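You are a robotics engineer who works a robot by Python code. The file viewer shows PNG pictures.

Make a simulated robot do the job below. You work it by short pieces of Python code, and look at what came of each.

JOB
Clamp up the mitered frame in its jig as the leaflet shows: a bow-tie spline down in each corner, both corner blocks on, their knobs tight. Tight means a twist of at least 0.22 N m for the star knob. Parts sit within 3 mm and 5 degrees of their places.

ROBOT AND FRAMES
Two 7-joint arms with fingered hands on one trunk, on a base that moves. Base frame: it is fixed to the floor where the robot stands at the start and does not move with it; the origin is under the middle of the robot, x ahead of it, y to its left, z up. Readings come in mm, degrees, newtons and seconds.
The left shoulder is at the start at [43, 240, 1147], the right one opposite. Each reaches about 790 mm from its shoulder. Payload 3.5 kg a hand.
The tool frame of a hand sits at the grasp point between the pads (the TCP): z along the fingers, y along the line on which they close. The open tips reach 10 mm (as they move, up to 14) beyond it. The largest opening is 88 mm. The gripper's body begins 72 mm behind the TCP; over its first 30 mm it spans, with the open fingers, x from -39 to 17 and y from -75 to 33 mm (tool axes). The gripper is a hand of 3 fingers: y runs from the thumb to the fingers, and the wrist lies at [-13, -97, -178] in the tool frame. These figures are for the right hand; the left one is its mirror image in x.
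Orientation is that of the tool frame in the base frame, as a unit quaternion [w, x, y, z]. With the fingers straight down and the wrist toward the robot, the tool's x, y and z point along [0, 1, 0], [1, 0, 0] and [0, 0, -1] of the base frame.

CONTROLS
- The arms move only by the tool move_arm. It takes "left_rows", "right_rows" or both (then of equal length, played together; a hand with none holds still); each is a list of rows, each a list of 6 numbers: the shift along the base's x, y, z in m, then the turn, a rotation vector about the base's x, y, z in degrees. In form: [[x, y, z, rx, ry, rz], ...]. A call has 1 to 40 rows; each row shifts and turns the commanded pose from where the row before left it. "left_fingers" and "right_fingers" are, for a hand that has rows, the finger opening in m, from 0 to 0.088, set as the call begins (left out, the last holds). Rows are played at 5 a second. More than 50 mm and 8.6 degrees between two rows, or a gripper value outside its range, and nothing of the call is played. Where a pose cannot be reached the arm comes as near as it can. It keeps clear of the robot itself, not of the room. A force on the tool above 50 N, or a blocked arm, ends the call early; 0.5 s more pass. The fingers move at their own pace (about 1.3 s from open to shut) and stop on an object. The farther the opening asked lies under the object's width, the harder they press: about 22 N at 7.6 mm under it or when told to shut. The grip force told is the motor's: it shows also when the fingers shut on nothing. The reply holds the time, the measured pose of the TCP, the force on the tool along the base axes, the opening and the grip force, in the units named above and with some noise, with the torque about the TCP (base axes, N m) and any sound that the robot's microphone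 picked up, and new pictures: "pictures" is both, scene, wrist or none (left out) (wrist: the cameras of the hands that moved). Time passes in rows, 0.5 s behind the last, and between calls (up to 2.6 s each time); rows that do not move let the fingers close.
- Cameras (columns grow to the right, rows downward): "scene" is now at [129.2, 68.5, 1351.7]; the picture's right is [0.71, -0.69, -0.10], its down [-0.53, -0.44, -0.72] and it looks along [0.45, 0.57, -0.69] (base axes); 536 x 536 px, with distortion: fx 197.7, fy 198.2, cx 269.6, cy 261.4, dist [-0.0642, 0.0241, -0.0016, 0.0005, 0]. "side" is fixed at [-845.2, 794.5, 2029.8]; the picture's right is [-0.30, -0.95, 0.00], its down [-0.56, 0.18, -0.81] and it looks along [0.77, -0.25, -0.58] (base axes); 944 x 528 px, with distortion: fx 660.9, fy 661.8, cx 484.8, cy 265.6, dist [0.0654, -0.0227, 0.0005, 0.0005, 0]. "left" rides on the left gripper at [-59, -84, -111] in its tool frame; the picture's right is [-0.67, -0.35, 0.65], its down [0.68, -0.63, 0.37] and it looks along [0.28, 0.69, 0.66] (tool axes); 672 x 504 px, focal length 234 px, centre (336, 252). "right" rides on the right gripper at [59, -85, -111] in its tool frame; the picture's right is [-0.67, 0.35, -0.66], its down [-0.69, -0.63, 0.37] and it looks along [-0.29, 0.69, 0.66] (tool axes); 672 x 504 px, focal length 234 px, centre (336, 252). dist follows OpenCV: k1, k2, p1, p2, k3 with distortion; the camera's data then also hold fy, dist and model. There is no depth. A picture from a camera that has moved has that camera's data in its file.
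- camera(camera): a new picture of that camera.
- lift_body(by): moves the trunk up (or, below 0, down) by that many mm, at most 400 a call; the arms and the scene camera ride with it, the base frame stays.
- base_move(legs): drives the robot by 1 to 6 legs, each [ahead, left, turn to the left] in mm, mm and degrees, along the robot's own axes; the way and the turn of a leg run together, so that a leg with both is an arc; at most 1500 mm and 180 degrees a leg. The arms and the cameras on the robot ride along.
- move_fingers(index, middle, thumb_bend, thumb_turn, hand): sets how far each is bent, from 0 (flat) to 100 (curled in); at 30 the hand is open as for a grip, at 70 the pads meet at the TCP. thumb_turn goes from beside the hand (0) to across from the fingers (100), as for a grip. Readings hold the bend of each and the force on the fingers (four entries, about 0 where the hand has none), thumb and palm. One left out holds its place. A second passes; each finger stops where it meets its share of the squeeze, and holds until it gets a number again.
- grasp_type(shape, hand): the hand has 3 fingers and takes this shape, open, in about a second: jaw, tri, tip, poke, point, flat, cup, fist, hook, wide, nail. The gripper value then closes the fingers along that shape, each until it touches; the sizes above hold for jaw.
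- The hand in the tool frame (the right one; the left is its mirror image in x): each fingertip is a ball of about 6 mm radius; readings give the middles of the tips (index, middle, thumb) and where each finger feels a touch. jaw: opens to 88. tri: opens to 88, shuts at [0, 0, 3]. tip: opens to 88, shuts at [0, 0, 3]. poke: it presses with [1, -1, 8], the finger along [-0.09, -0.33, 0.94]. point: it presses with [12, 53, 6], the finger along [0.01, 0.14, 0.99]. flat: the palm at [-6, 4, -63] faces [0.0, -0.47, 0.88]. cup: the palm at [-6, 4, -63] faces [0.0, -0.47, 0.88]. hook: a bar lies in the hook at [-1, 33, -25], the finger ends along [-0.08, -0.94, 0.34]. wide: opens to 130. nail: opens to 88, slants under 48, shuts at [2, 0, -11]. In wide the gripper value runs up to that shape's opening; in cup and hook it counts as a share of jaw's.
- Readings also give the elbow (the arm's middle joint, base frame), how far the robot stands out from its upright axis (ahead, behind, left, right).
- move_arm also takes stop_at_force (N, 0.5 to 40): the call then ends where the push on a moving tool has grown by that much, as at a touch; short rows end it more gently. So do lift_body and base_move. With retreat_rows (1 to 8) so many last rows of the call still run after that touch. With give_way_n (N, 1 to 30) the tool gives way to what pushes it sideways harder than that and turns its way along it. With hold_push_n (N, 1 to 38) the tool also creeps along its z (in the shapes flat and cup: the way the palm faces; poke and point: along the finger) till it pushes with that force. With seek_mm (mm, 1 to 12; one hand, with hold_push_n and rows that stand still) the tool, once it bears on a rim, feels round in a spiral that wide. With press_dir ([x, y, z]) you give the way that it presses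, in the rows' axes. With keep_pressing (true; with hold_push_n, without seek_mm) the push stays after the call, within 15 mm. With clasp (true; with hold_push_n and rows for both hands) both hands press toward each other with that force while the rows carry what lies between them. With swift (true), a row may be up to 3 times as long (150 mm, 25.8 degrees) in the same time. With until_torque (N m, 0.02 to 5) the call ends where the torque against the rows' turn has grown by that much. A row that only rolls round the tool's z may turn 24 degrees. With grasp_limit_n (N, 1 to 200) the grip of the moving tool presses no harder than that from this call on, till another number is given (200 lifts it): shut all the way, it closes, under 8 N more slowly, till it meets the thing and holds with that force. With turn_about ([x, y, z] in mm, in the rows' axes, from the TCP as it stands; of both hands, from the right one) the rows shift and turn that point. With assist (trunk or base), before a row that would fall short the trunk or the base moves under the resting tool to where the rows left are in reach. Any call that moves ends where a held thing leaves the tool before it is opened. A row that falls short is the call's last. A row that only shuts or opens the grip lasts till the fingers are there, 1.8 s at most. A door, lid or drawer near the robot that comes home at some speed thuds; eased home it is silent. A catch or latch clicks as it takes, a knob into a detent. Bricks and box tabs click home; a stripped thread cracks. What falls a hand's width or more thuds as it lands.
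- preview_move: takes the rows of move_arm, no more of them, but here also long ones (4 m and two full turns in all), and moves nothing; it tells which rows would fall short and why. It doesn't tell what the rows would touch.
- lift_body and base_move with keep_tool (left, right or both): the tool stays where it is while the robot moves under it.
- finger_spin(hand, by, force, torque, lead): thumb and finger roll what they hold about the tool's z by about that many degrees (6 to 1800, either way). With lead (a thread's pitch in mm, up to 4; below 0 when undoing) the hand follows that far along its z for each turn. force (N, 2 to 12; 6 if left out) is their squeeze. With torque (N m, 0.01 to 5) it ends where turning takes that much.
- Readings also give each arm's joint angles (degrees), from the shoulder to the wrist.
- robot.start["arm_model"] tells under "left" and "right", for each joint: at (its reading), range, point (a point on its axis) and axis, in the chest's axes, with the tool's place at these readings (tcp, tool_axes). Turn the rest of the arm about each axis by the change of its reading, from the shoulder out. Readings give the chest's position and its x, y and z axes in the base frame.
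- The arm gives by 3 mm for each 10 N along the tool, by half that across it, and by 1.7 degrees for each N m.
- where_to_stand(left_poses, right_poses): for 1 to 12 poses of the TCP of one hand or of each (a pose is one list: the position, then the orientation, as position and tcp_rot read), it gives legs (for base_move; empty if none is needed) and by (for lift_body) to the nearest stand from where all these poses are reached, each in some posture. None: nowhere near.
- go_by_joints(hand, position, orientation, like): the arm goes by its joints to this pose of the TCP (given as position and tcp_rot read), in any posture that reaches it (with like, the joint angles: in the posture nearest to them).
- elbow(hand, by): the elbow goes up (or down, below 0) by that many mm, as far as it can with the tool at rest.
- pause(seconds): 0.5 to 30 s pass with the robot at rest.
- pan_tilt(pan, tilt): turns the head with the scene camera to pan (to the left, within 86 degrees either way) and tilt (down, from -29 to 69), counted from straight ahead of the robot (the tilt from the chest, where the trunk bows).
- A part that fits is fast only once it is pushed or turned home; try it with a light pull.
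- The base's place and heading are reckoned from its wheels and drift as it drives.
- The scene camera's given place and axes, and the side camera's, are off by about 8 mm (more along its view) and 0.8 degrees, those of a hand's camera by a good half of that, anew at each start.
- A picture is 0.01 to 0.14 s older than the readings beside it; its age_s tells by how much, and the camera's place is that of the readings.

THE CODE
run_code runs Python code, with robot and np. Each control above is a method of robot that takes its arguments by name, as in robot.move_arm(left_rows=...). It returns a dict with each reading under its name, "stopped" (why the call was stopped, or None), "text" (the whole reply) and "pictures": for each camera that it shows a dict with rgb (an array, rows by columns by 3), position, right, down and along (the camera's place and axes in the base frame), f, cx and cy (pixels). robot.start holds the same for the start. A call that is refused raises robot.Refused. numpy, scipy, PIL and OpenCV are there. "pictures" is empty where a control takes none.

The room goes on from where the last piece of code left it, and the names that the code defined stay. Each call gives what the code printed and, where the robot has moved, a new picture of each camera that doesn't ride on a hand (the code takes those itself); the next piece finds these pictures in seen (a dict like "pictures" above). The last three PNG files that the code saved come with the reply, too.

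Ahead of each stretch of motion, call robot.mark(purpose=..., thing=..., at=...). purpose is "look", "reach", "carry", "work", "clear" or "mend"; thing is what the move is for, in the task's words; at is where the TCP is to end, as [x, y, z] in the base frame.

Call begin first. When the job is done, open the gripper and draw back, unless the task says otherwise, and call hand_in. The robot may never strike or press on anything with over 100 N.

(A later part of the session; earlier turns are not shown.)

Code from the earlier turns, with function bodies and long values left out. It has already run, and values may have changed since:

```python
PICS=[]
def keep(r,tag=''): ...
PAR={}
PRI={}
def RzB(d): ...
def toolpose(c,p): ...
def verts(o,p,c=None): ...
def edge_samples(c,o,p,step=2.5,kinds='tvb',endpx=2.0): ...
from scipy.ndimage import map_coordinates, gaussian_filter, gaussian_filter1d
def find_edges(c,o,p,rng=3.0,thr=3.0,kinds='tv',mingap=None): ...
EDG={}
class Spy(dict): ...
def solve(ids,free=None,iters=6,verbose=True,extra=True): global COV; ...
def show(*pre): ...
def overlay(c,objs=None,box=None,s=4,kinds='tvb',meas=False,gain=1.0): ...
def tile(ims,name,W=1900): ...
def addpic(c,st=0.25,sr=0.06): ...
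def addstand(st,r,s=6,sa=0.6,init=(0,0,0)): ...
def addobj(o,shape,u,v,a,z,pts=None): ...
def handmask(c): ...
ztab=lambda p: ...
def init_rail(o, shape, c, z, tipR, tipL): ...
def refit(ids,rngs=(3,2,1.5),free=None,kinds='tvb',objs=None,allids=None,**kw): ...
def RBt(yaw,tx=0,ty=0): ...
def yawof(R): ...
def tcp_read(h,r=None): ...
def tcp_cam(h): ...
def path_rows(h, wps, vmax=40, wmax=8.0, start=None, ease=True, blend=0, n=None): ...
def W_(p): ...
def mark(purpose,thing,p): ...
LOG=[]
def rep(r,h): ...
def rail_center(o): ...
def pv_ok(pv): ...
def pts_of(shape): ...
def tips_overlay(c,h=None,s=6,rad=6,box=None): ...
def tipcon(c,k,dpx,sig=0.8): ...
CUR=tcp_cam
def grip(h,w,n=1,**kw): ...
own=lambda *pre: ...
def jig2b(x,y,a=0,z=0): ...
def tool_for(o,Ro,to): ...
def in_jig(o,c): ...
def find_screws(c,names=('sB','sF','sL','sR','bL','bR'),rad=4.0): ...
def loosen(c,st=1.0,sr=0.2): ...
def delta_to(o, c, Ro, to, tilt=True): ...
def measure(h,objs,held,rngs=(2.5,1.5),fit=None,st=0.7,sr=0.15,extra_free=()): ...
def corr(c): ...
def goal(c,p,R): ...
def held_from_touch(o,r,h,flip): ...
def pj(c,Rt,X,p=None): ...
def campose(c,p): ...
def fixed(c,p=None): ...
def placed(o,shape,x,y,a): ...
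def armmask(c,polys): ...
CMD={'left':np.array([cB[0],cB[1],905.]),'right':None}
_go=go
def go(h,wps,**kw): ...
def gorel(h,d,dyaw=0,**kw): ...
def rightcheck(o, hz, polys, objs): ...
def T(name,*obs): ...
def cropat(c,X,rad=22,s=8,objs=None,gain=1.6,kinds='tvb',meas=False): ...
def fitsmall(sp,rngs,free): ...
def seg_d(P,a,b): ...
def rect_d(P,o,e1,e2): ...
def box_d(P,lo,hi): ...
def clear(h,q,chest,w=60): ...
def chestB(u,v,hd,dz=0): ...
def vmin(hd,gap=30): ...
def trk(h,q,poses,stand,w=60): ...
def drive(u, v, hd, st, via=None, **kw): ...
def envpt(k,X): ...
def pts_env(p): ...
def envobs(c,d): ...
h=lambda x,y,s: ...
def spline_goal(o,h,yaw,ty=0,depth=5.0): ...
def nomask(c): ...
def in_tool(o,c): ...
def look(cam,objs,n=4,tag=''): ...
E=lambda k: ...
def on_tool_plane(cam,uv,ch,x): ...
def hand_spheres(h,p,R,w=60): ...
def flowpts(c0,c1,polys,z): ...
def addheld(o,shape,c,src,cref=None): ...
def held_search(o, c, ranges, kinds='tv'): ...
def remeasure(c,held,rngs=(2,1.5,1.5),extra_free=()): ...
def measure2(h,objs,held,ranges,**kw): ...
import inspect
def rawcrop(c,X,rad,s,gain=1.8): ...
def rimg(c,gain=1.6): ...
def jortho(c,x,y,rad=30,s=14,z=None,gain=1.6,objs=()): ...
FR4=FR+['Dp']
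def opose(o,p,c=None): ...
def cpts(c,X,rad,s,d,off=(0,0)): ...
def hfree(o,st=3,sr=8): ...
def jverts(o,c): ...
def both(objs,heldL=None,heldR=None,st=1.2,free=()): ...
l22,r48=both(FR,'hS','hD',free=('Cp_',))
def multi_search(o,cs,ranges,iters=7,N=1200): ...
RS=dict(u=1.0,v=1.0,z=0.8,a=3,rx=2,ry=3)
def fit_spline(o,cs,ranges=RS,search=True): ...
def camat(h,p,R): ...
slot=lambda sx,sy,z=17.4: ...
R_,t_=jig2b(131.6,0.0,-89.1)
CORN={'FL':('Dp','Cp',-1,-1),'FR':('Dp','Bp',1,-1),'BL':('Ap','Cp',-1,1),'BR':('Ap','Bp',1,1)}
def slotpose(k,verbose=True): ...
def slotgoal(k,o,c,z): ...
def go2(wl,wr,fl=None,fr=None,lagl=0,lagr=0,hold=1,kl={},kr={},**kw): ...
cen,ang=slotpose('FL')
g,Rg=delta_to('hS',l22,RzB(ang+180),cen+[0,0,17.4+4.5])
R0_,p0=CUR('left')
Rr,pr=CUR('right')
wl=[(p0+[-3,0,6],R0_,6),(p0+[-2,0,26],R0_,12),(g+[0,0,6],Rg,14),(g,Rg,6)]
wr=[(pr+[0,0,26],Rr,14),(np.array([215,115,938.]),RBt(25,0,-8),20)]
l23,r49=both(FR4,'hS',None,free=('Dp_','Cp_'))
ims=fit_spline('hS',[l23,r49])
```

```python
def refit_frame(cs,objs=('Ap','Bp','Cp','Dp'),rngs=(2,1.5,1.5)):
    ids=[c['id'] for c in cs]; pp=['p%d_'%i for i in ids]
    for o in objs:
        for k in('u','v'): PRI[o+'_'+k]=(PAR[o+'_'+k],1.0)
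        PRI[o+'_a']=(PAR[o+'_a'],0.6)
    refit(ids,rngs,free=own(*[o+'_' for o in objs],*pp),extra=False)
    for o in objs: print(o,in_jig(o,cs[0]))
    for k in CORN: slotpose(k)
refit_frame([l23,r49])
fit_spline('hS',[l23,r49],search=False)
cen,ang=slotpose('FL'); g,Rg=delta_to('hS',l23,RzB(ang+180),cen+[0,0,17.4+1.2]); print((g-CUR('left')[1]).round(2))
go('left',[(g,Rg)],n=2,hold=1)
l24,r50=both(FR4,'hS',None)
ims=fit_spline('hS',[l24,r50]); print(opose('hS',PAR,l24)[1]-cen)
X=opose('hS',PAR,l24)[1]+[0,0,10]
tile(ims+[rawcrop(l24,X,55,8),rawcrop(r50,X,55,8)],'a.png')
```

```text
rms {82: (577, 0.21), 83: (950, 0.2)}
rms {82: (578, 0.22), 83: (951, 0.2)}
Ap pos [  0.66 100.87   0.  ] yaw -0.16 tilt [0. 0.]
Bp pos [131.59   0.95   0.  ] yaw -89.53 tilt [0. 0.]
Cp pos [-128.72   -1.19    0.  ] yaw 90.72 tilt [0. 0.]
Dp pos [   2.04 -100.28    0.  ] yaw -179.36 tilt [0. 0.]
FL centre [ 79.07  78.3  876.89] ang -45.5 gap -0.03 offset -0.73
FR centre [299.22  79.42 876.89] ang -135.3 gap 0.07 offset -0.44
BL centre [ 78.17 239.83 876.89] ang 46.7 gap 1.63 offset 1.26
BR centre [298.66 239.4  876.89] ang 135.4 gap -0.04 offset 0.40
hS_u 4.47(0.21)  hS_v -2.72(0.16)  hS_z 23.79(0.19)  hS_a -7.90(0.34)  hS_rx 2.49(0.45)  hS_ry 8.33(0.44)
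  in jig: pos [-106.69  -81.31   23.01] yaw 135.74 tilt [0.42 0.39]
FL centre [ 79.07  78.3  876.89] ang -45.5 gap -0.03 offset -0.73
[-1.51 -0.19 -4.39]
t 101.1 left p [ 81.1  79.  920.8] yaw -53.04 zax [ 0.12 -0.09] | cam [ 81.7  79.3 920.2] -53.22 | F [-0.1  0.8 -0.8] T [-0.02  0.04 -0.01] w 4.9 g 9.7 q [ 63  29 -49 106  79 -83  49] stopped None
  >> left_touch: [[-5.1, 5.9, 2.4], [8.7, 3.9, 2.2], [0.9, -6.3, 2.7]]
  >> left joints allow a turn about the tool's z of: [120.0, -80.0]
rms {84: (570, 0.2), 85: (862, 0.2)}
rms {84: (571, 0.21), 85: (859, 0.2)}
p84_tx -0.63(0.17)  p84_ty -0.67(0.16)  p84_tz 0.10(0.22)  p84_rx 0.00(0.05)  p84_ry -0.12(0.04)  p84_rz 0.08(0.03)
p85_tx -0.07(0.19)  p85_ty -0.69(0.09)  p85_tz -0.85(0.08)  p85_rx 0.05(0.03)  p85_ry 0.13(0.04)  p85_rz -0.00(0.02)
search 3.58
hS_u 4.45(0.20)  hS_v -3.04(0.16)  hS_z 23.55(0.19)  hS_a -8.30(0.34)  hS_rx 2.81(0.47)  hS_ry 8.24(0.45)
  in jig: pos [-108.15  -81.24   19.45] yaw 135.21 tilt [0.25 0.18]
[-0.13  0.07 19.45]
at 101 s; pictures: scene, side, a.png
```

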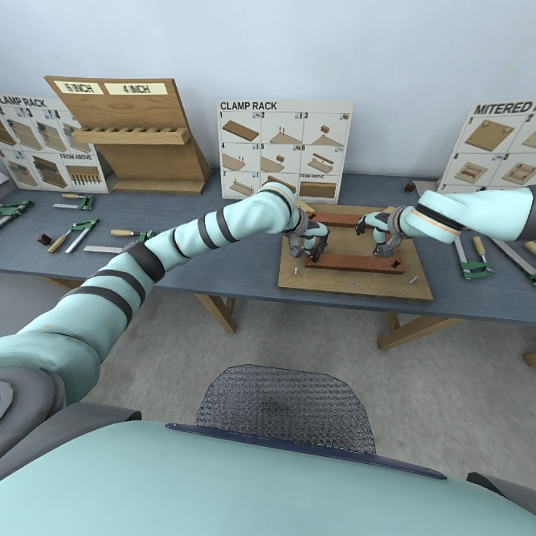

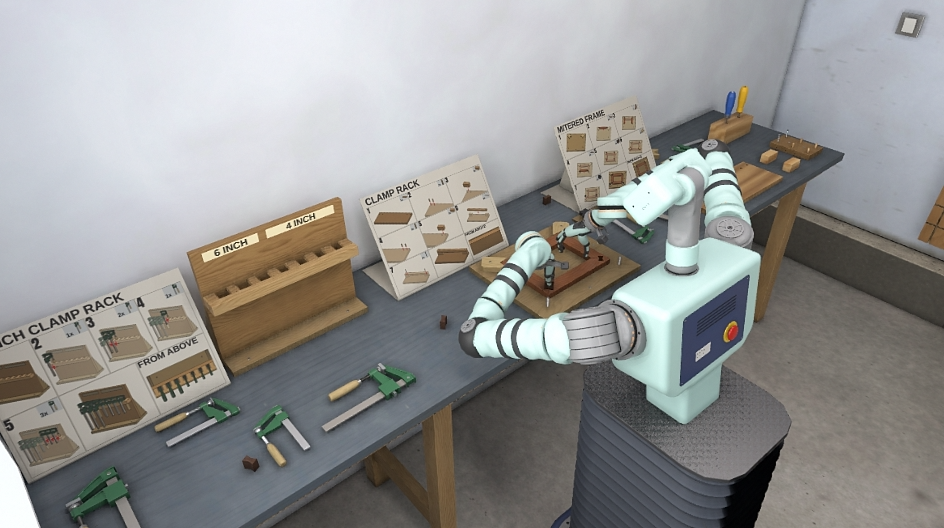

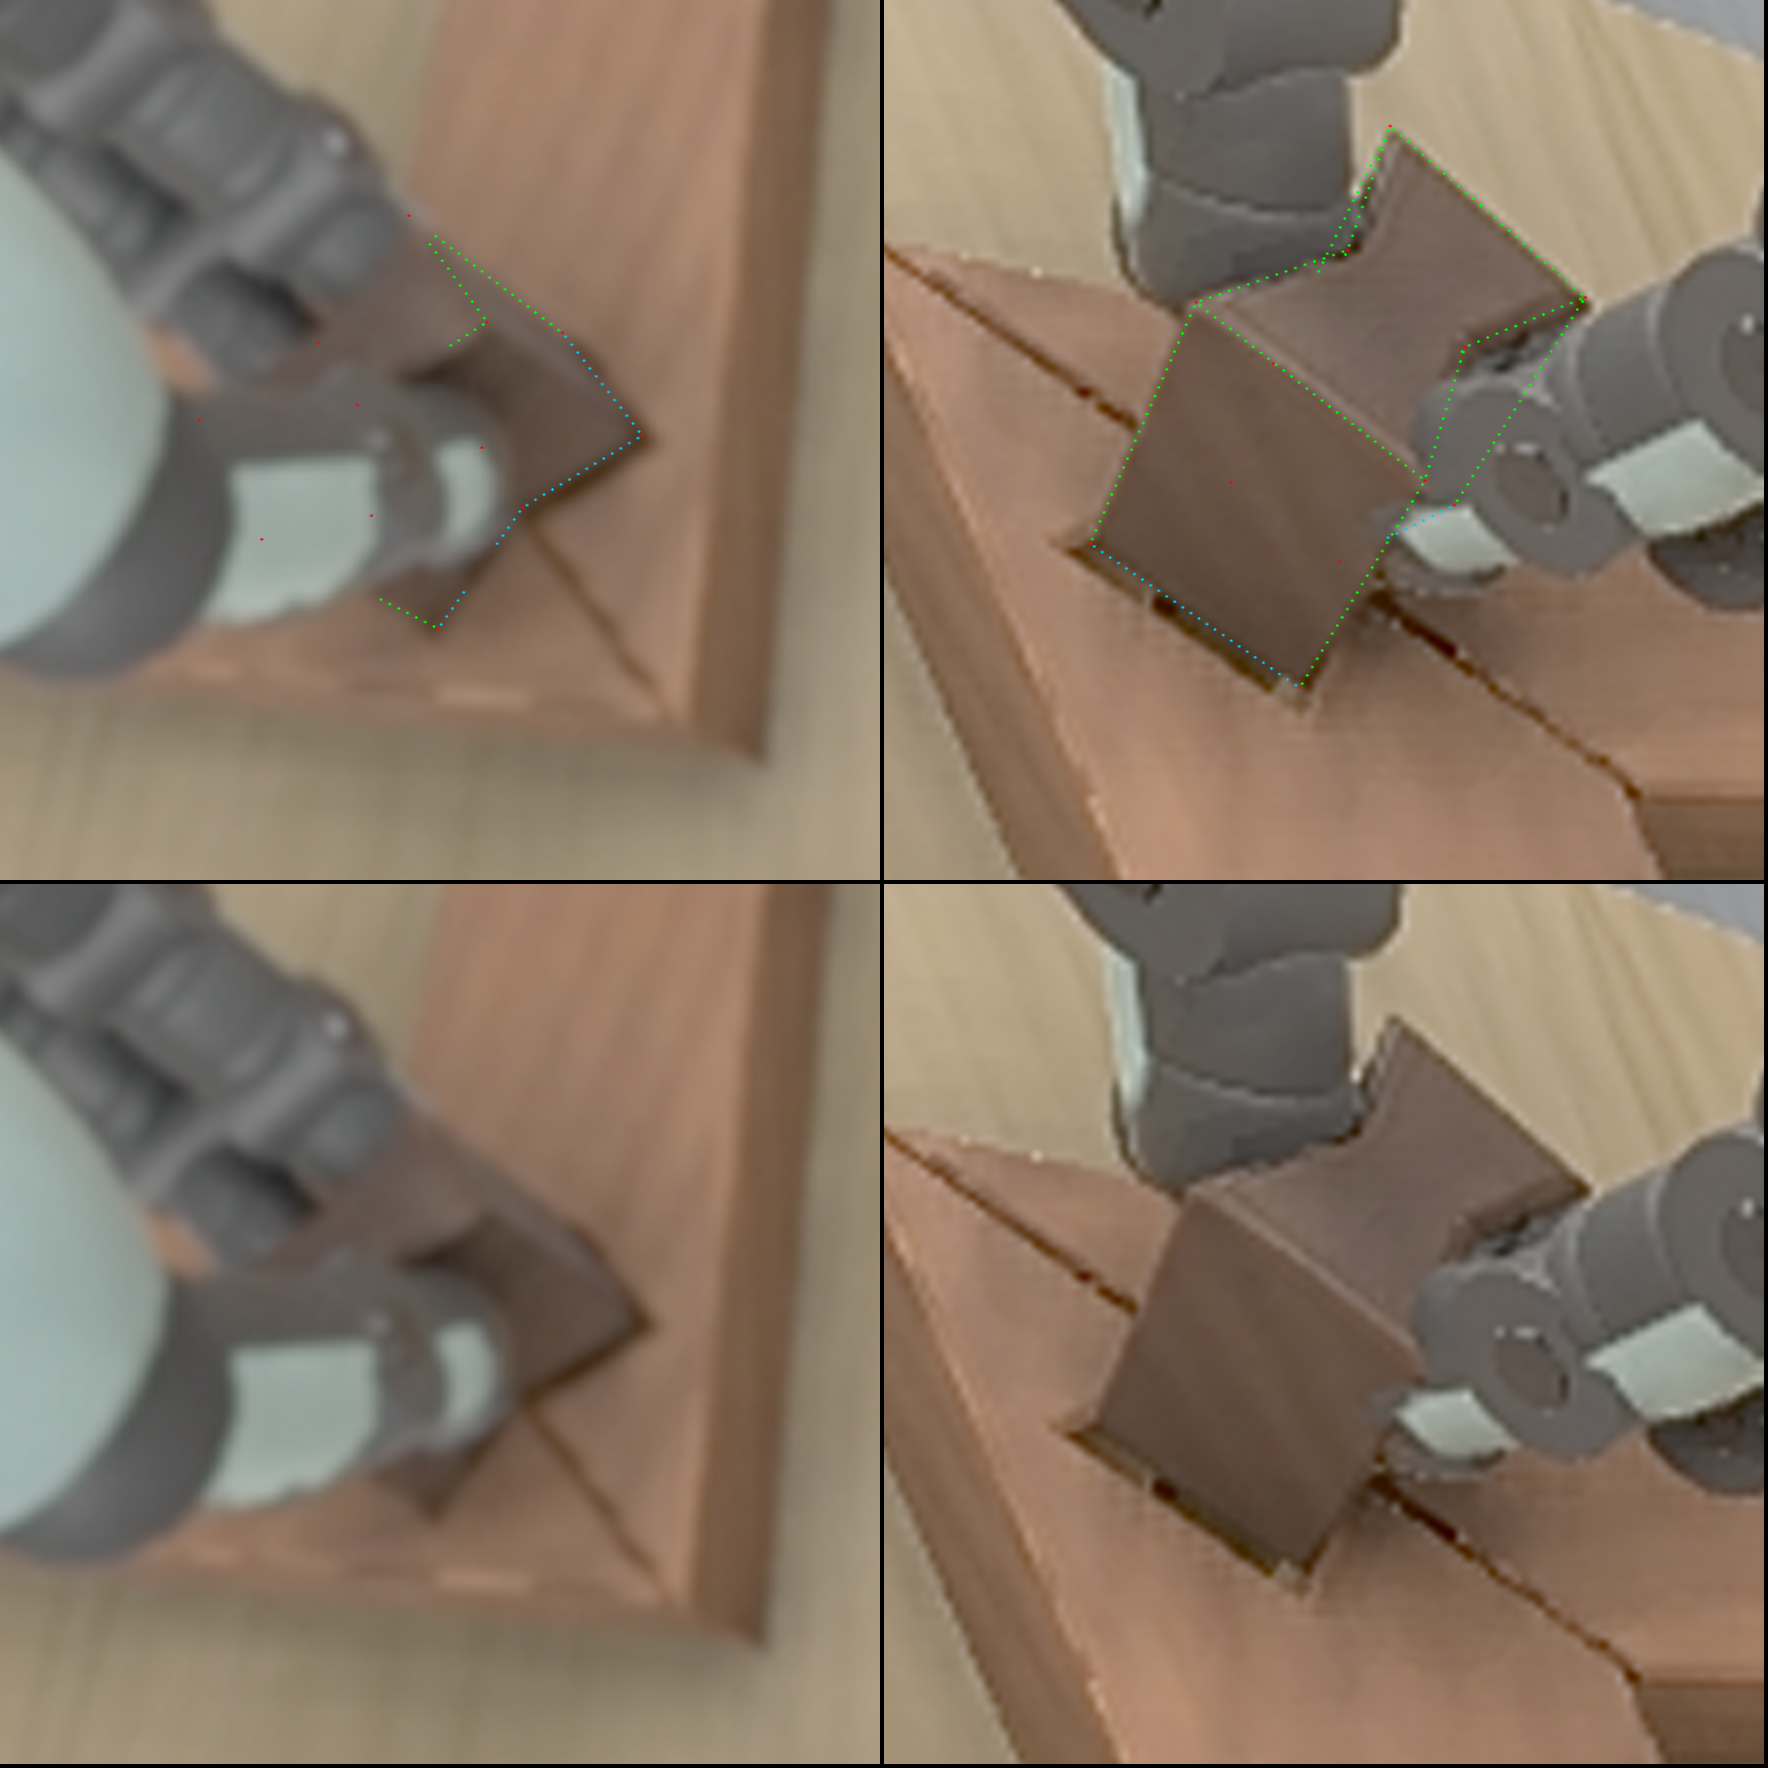

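```python
R0_,p0=CUR('left'); g=p0+[0.1,-0.1,-16]
mark('carry','bow-tie spline (front left)',g)
go('left',[(g,RzB(-0.4)@R0_)],n=5,hold=1,stop_at_force=4)
l25,r51=both(FR4,'hS',None)
ims=fit_spline('hS',[l25,r51]); print(opose('hS',PAR,l25)[1]-cen)
X=opose('hS',PAR,l25)[1]+[0,0,10]
tile(ims+[rawcrop(l25,X,55,8),rawcrop(r51,X,55,8)],'a.png')
```

```text
t 102.3 left p [ 81.6  80.  917.9] yaw -53.62 zax [ 0.11 -0.09] | cam [ 80.5  79.2 919.6] -53.66 | F [-0.3  0.9  0.8] T [-0.02  0.02  0.04] w 4.5 g 12.2 q [ 63  29 -49 105  80 -82  48] stopped stopped in row 3 (left hand): the force on the tool changed by as much as was asked; the commanded pose now lies on the row's line, as far along as the tool got
  >> left_touch: [[-6.3, 5.6, 5.0], [10.2, 3.7, 1.6], [0.8, -6.5, 3.6]]
  >> left joints allow a turn about the tool's z of: [120.0, -80.0]
  >> stopped in row 3 (left hand): the force on the tool changed by as much as was asked; the commanded pose now lies on the row's line, as far along as the tool got
rms {86: (555, 0.21), 87: (860, 0.21)}
rms {86: (554, 0.2), 87: (857, 0.21)}
p86_tx -0.19(0.18)  p86_ty -0.25(0.16)  p86_tz -1.54(0.22)  p86_rx -0.02(0.05)  p86_ry -0.19(0.04)  p86_rz 0.04(0.03)
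p87_tx -0.00(0.20)  p87_ty -0.47(0.09)  p87_tz -0.98(0.08)  p87_rx 0.05(0.03)  p87_ry 0.15(0.04)  p87_rz 0.02(0.02)
search 3.78
hS_u 3.57(0.21)  hS_v -3.03(0.15)  hS_z 23.51(0.20)  hS_a -6.63(0.32)  hS_rx 3.44(0.44)  hS_ry 6.64(0.46)
  in jig: pos [-108.16  -81.73   17.41] yaw 133.00 tilt [-0.15  1.91]
[-0.14 -0.42 17.41]
at 102 s; pictures: scene, side, a.png
```

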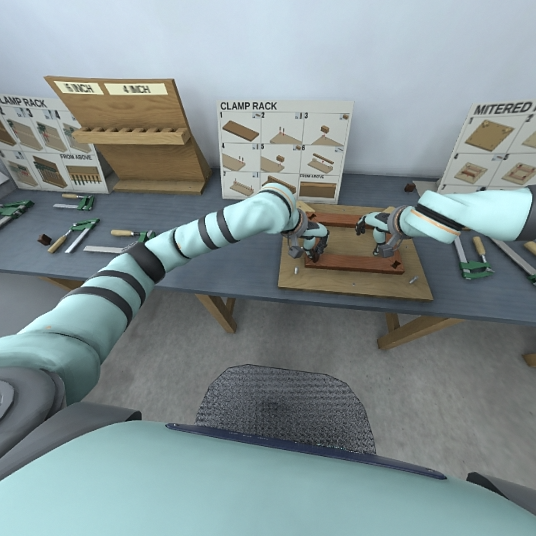

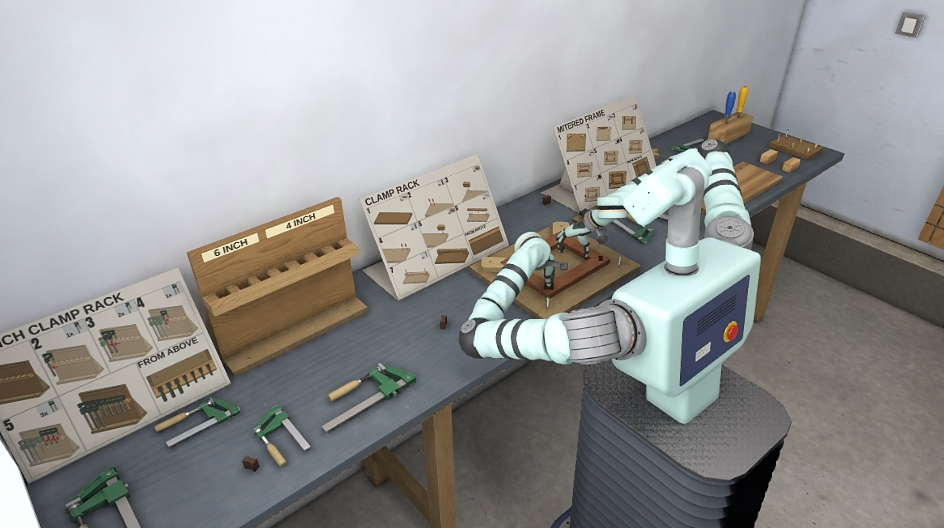

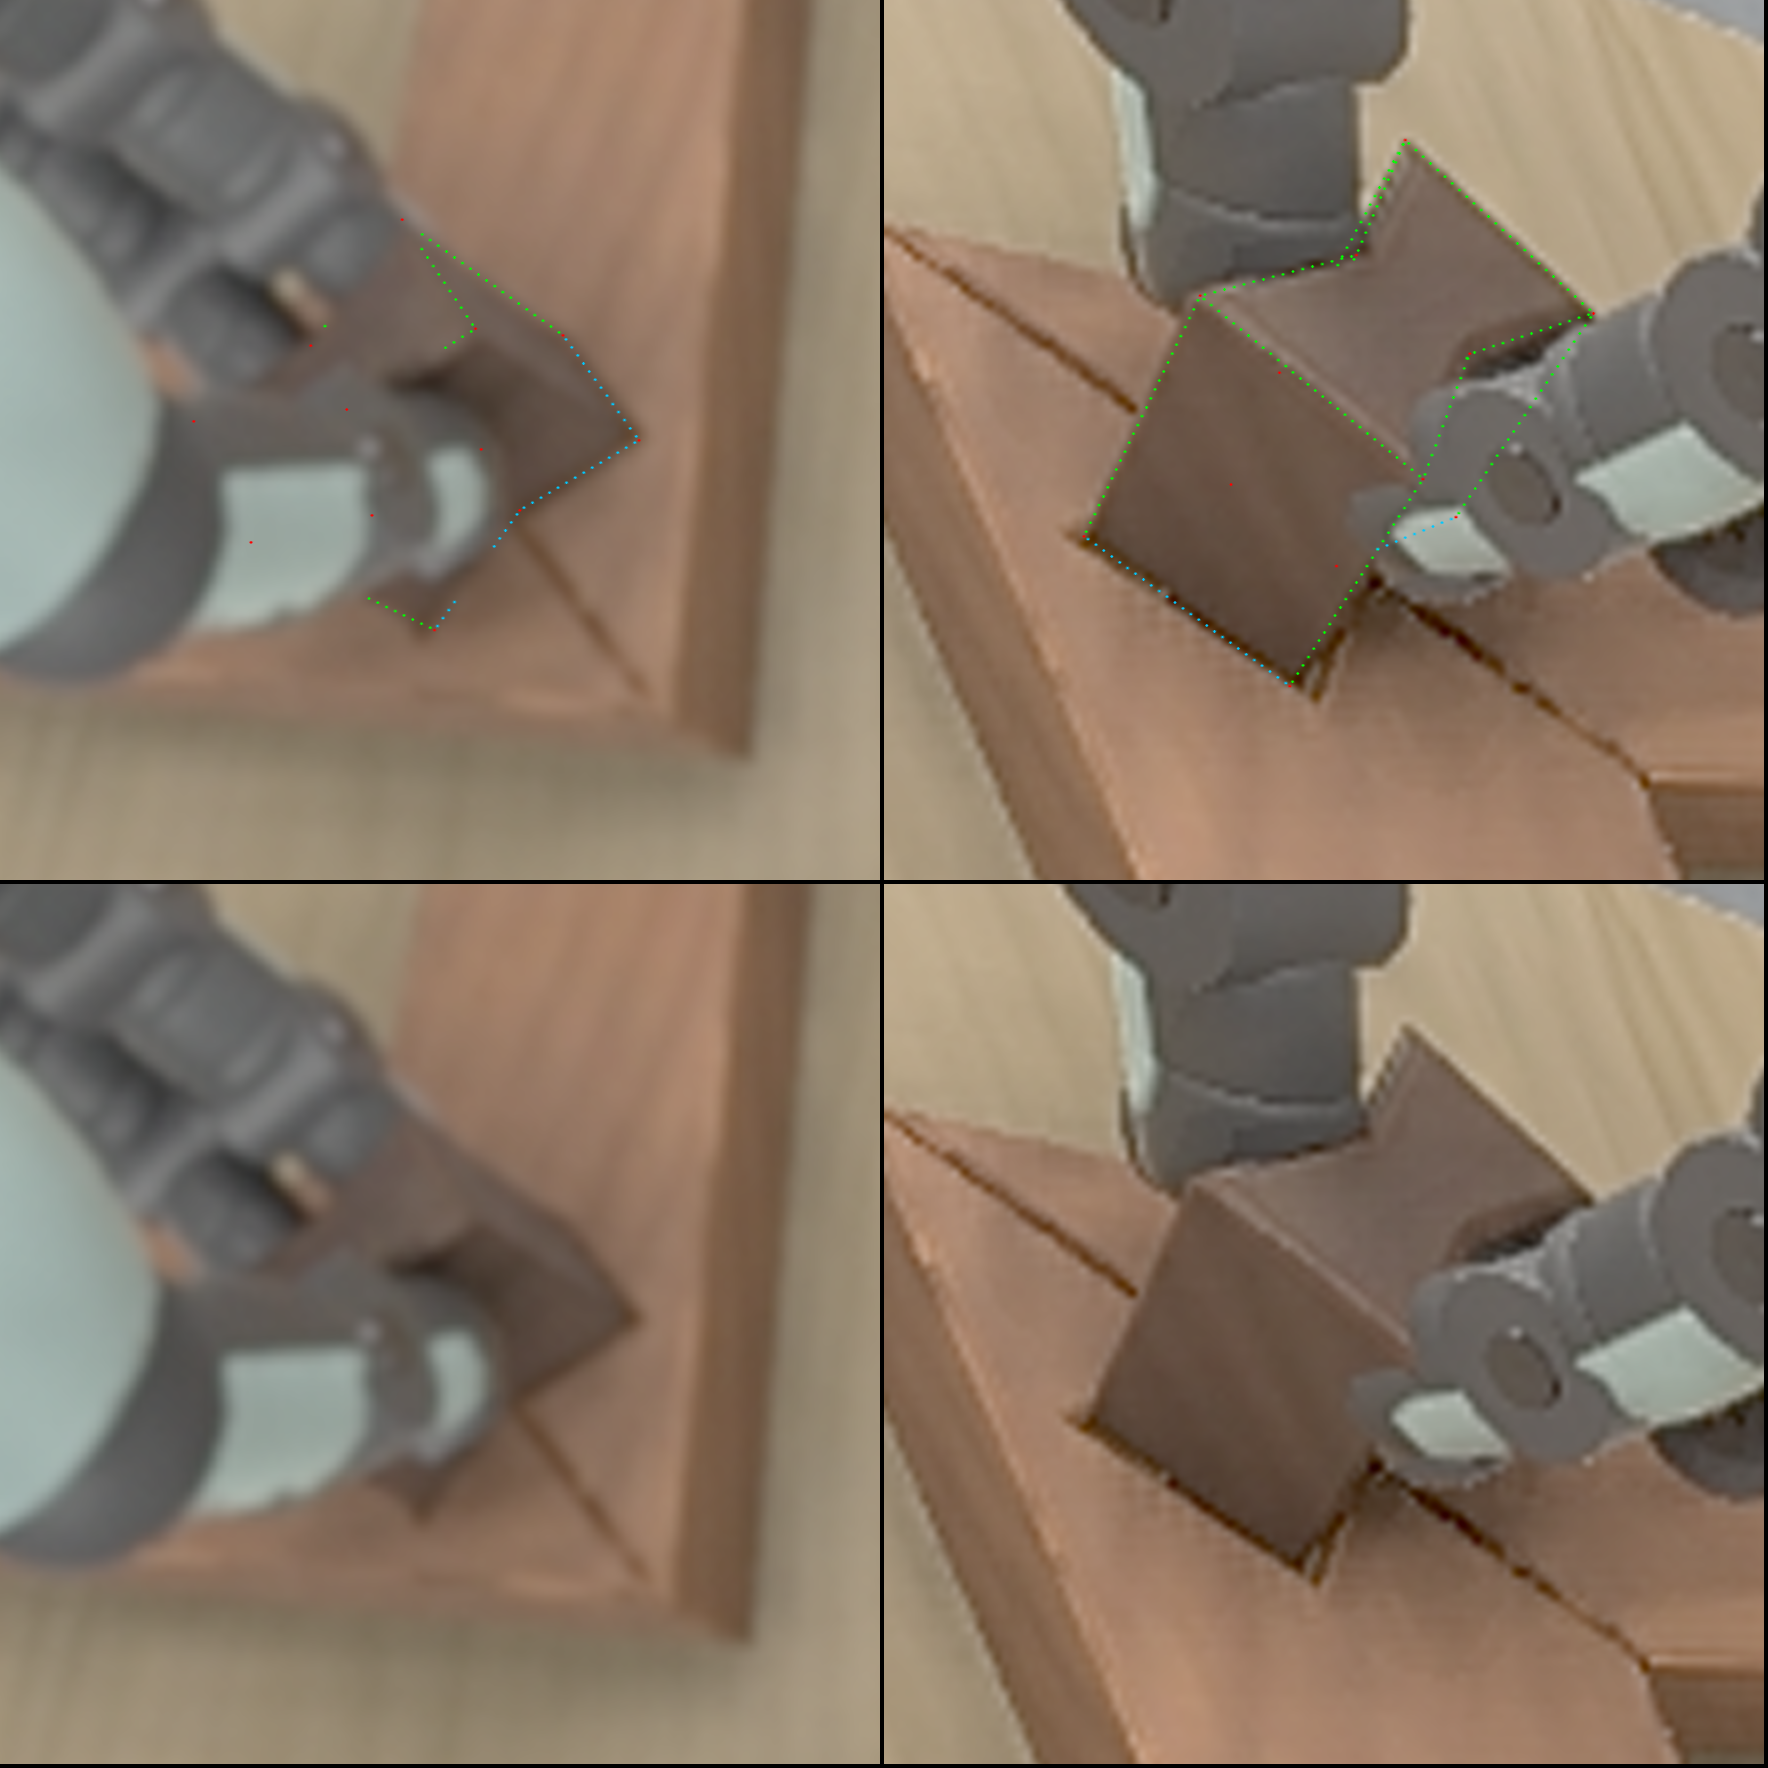

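```python
g,Rg=delta_to('hS',l25,RzB(ang+180+0.3),cen+[0.25,0.25,17.6],tilt=False); print((g-CUR('left')[1]).round(2))
go('left',[(g,Rg,0.5),(g+[0,0,-4],Rg,1.4),(g+[0,0,-14],Rg,4)],ease=False,hold=1,stop_at_force=4)
def check_ins(k,o='hS',side='left',objs=None):
    l,r=both(objs or FR4,o if side=='left' else None,o if side=='right' else None)
    cs=[l,r] if side=='left' else [r,l]
    ims=fit_spline(o,cs); cen,ang=slotpose(k); print('off',(opose(o,PAR,cs[0])[1]-cen).round(2))
    X=opose(o,PAR,cs[0])[1]+[0,0,10]
    tile(ims+[rawcrop(c,X,55,8) for c in cs],'a.png'); return cs
l26,r52=check_ins('FL')
```

```text
[0.35 0.73 0.19]
t 104.9 left p [ 81.7  78.6 906.7] yaw -51.61 zax [ 0.12 -0.09] | cam [ 79.8  79.7 907.1] -51.79 | F [0.3 0.6 1.4] T [-0.    0.02  0.  ] w 5.3 g 13.7 q [ 62  29 -50 105  77 -82  50] stopped stopped in row 9 (left hand): the force on the tool changed by as much as was asked; the commanded pose now lies on the row's line, as far along as the tool got
  >> left_touch: [[-5.4, 5.9, 4.4], [9.7, 4.8, 2.4], [1.1, -5.9, 3.1]]
  >> left joints allow a turn about the tool's z of: [130.0, -80.0]
  >> stopped in row 9 (left hand): the force on the tool changed by as much as was asked; the commanded pose now lies on the row's line, as far along as the tool got
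rms {88: (569, 0.19), 89: (862, 0.22)}
rms {88: (570, 0.19), 89: (860, 0.23)}
p88_tx 0.34(0.16)  p88_ty -1.51(0.13)  p88_tz -0.94(0.19)  p88_rx -0.03(0.05)  p88_ry -0.22(0.04)  p88_rz 0.06(0.03)
p89_tx 0.08(0.20)  p89_ty -0.52(0.09)  p89_tz -0.78(0.08)  p89_rx 0.03(0.03)  p89_ry 0.14(0.04)  p89_rz 0.07(0.02)
search 3.69
hS_u 4.23(0.31)  hS_v -2.42(0.27)  hS_z 23.34(0.24)  hS_a -6.59(0.38)  hS_rx 2.79(0.69)  hS_ry 7.35(0.57)
  in jig: pos [-108.31  -81.74    5.65] yaw 134.91 tilt [-0.21  1.02]
FL centre [ 79.07  78.3  876.89] ang -45.5 gap -0.03 offset -0.73
off [-0.28 -0.42  5.65]
at 105 s; pictures: scene, side, a.png
```

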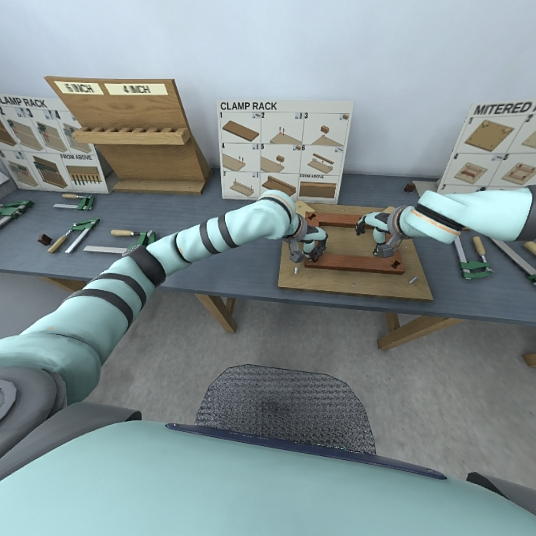

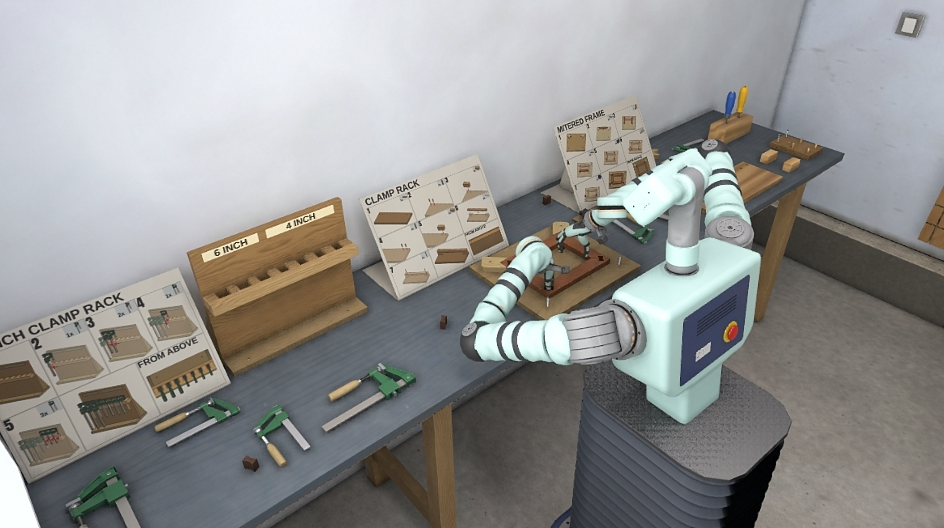

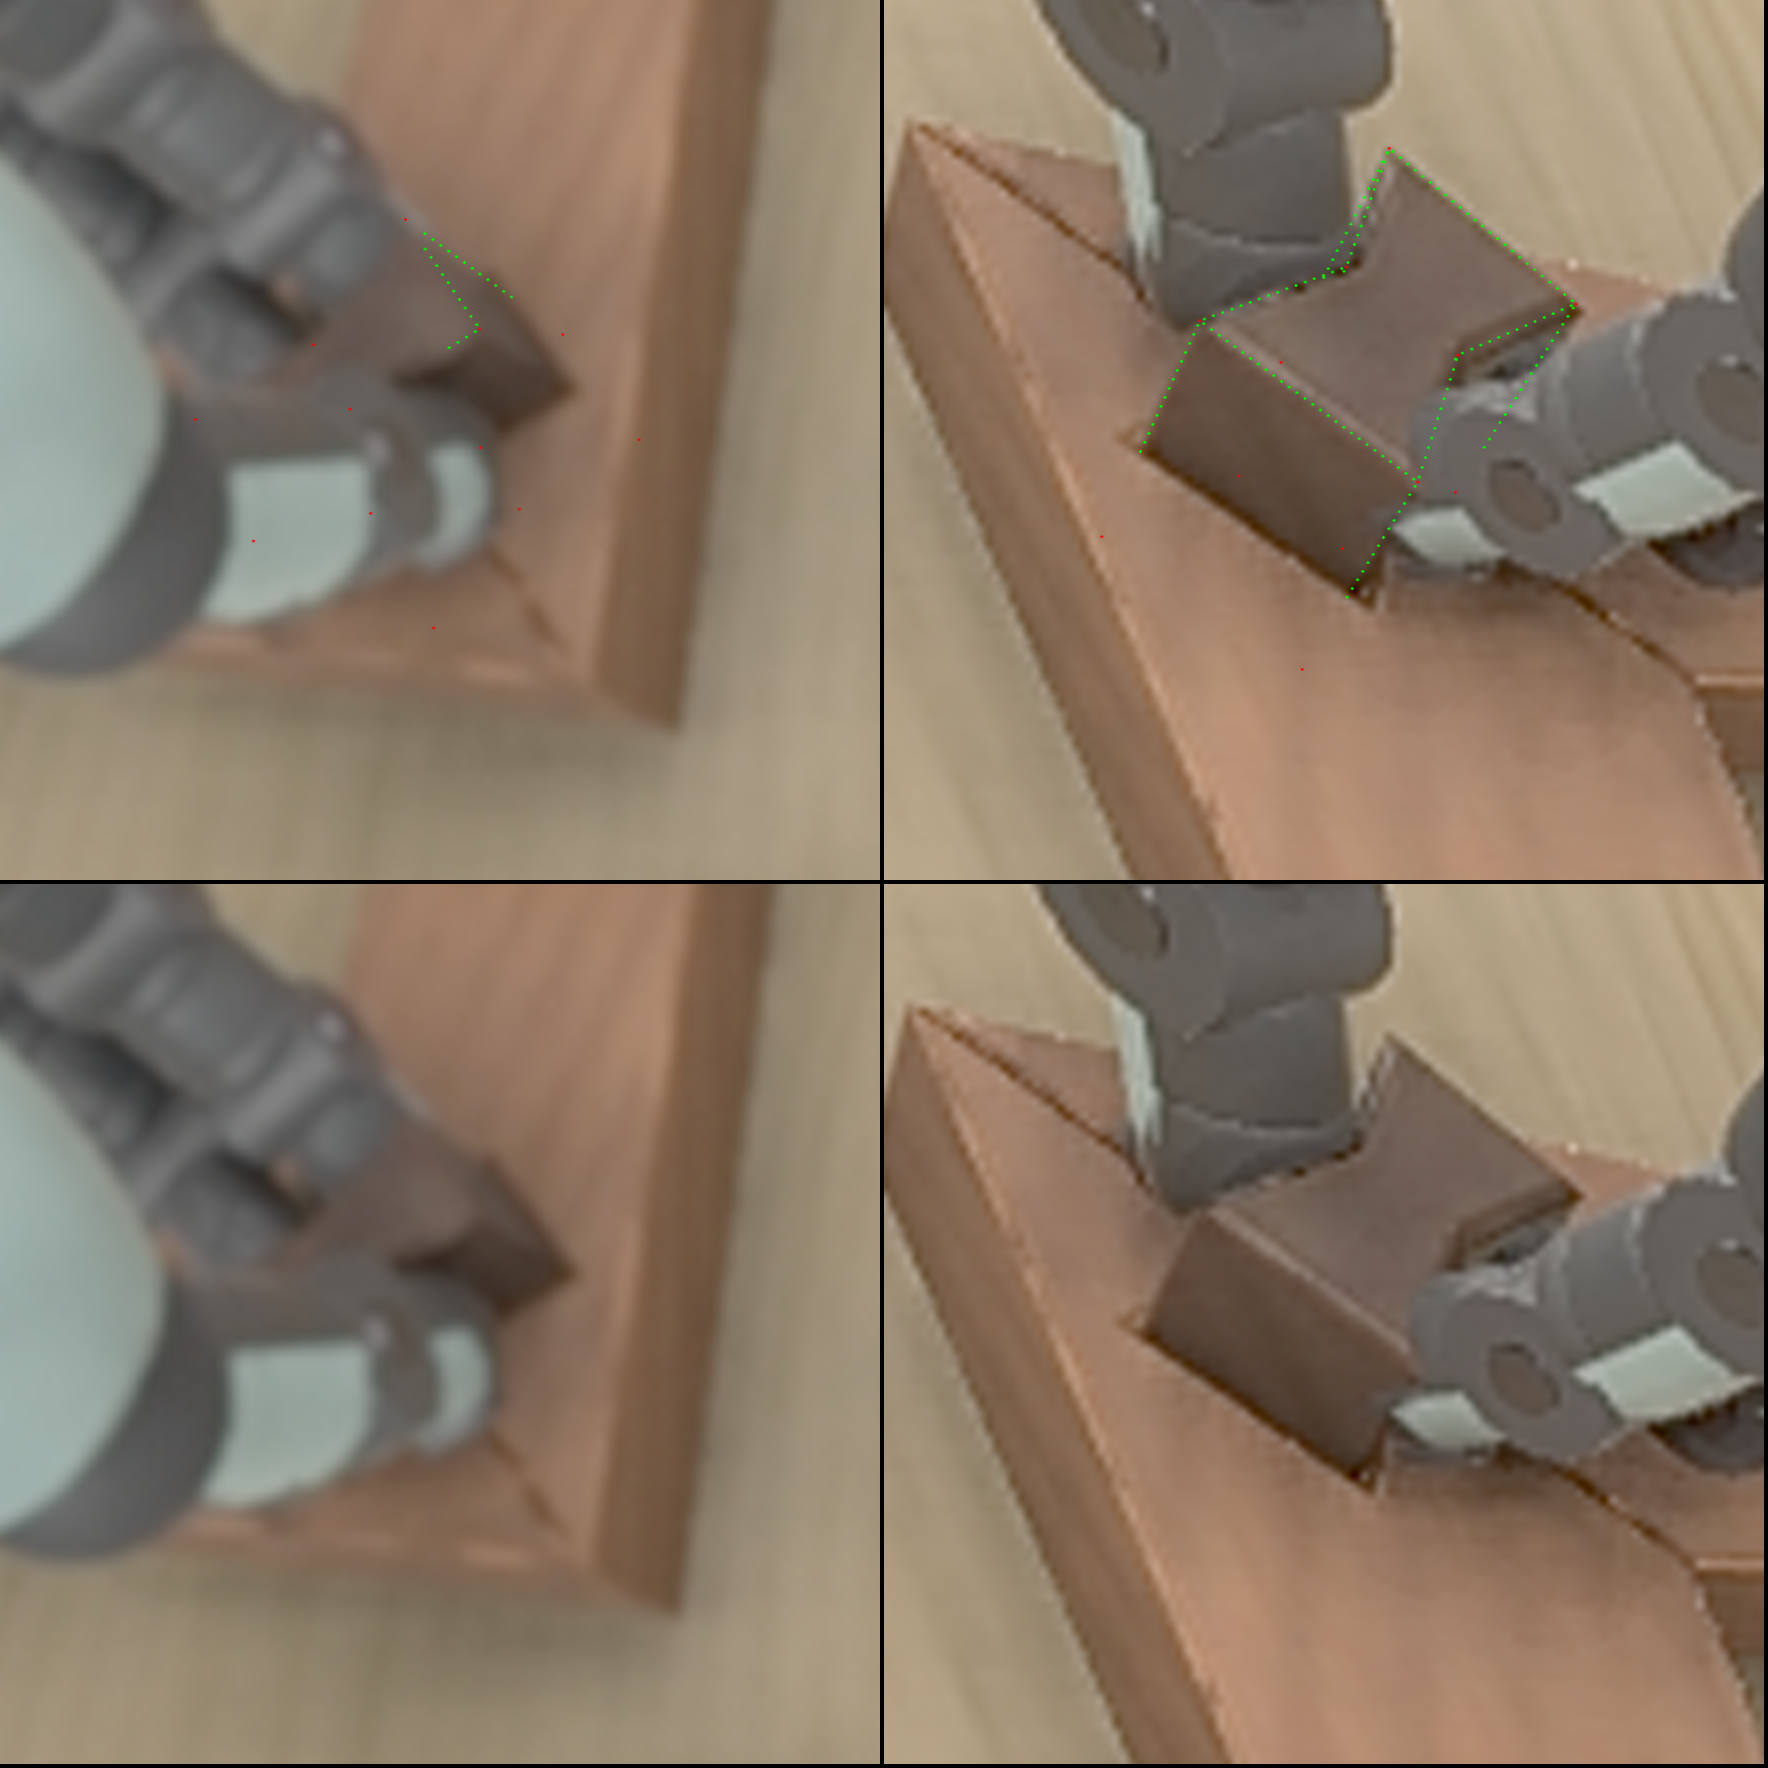

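```python
refit_frame([l26,r52])
tile([jortho(r52,-110,80,objs=['Cp','Ap']),jortho(r52,-110,80),rawcrop(r52,slot(-1,1),30,14),rawcrop(r48,slot(-1,1),30,14)],'a.png',W=1700)
```

```text
rms {88: (579, 0.21), 89: (926, 0.2)}
rms {88: (583, 0.21), 89: (928, 0.2)}
Ap pos [  0.69 101.02   0.  ] yaw -0.12 tilt [0. 0.]
Bp pos [131.67   0.81   0.  ] yaw -89.53 tilt [0. 0.]
Cp pos [-128.88   -1.44    0.  ] yaw 90.56 tilt [0. 0.]
Dp pos [   2.25 -100.23    0.  ] yaw -179.51 tilt [0. 0.]
FL centre [ 79.01  78.32 876.89] ang -44.5 gap -0.02 offset 0.18
FR centre [299.39  79.23 876.89] ang -135.1 gap 0.02 offset -0.23
BL centre [ 78.22 239.71 876.89] ang 47.0 gap 1.88 offset 1.54
BR centre [298.73 239.44 876.89] ang 135.1 gap 0.25 offset 0.17
at 105 s; pictures: a.png
```

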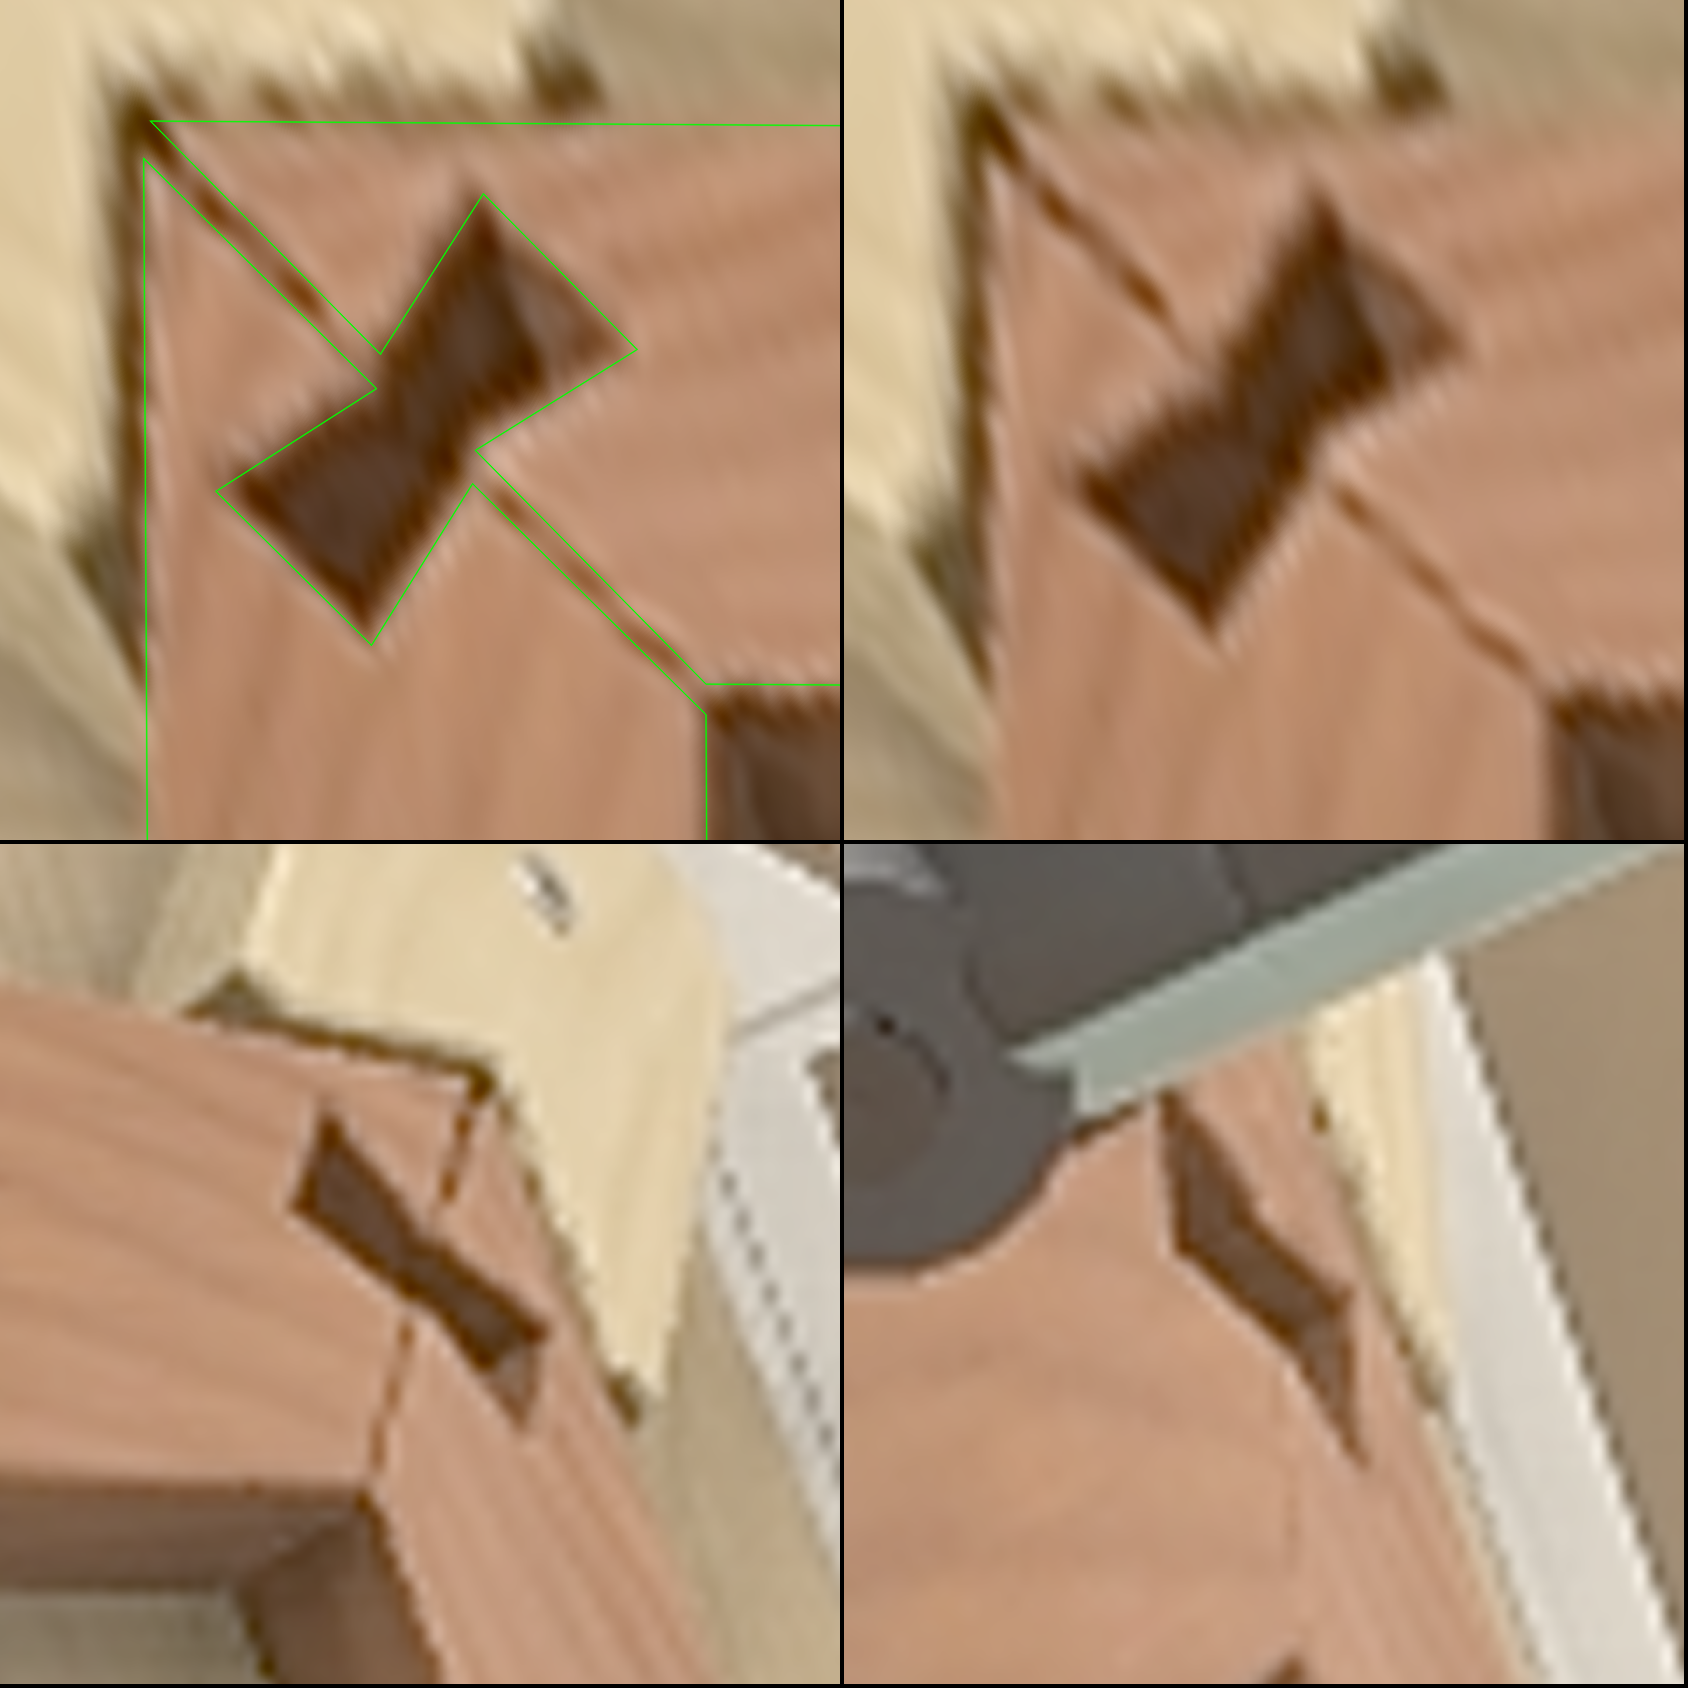

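```python
R0_,p0=CUR('left'); g=p0+[-0.5,2.6,0.3]
mark('work','mitered frame (close the back left miter)',g)
go('left',[(g,R0_)],n=2,hold=1)
l27,r53=both(FR4,'hS',None,free=('Cp_','Dp_'))
refit_frame([l27,r53])
tile([jortho(r53,-110,80,objs=['Cp','Ap']),jortho(r53,-110,-80,objs=['Cp','Dp']),rawcrop(r53,slot(-1,1),30,14),jortho(r53,110,-80,objs=['Bp','Dp'])],'a.png',W=1700)
```

```text
t 106.3 left p [ 79.   81.7 908.4] yaw -51.61 zax [ 0.12 -0.09] | cam [ 78.9  81.7 908.3] -51.80 | F [ 0.2 -1.9 -0.8] T [-0.03  0.01 -0.04] w 5.4 g 14.4 q [ 62  29 -50 105  77 -82  49] stopped None
  >> left_touch: [[-5.5, 6.1, 4.0], [10.4, 3.9, 1.0], [0.1, -6.2, 2.4]]
  >> left joints allow a turn about the tool's z of: [130.0, -80.0]
rms {90: (556, 0.2), 91: (866, 0.23)}
rms {90: (553, 0.19), 91: (865, 0.22)}
p90_tx -0.30(0.21)  p90_ty -0.25(0.20)  p90_tz -0.78(0.23)  p90_rx -0.14(0.05)  p90_ry -0.07(0.05)  p90_rz 0.11(0.04)
p91_tx 0.37(0.26)  p91_ty -0.51(0.13)  p91_tz -0.80(0.10)  p91_rx 0.04(0.04)  p91_ry 0.17(0.04)  p91_rz 0.06(0.03)
rms {90: (547, 0.19), 91: (860, 0.23)}
rms {90: (551, 0.2), 91: (869, 0.23)}
Ap pos [  0.98 100.98   0.  ] yaw -0.26 tilt [0. 0.]
Bp pos [131.66   0.57   0.  ] yaw -89.74 tilt [0. 0.]
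Cp pos [-130.12    0.54    0.  ] yaw 90.59 tilt [0. 0.]
Dp pos [  1.21 -99.34   0.  ] yaw 180.00 tilt [0. 0.]
FL centre [ 77.98  80.24 876.89] ang -44.5 gap 0.31 offset 0.31
FR centre [298.81  79.12 876.89] ang -136.1 gap 0.33 offset -0.71
BL centre [ 77.71 240.81 876.89] ang 43.9 gap 1.71 offset -0.79
BR centre [298.99 239.2  876.89] ang 135.1 gap 0.18 offset 0.28
at 106 s; pictures: scene, side, a.png
```

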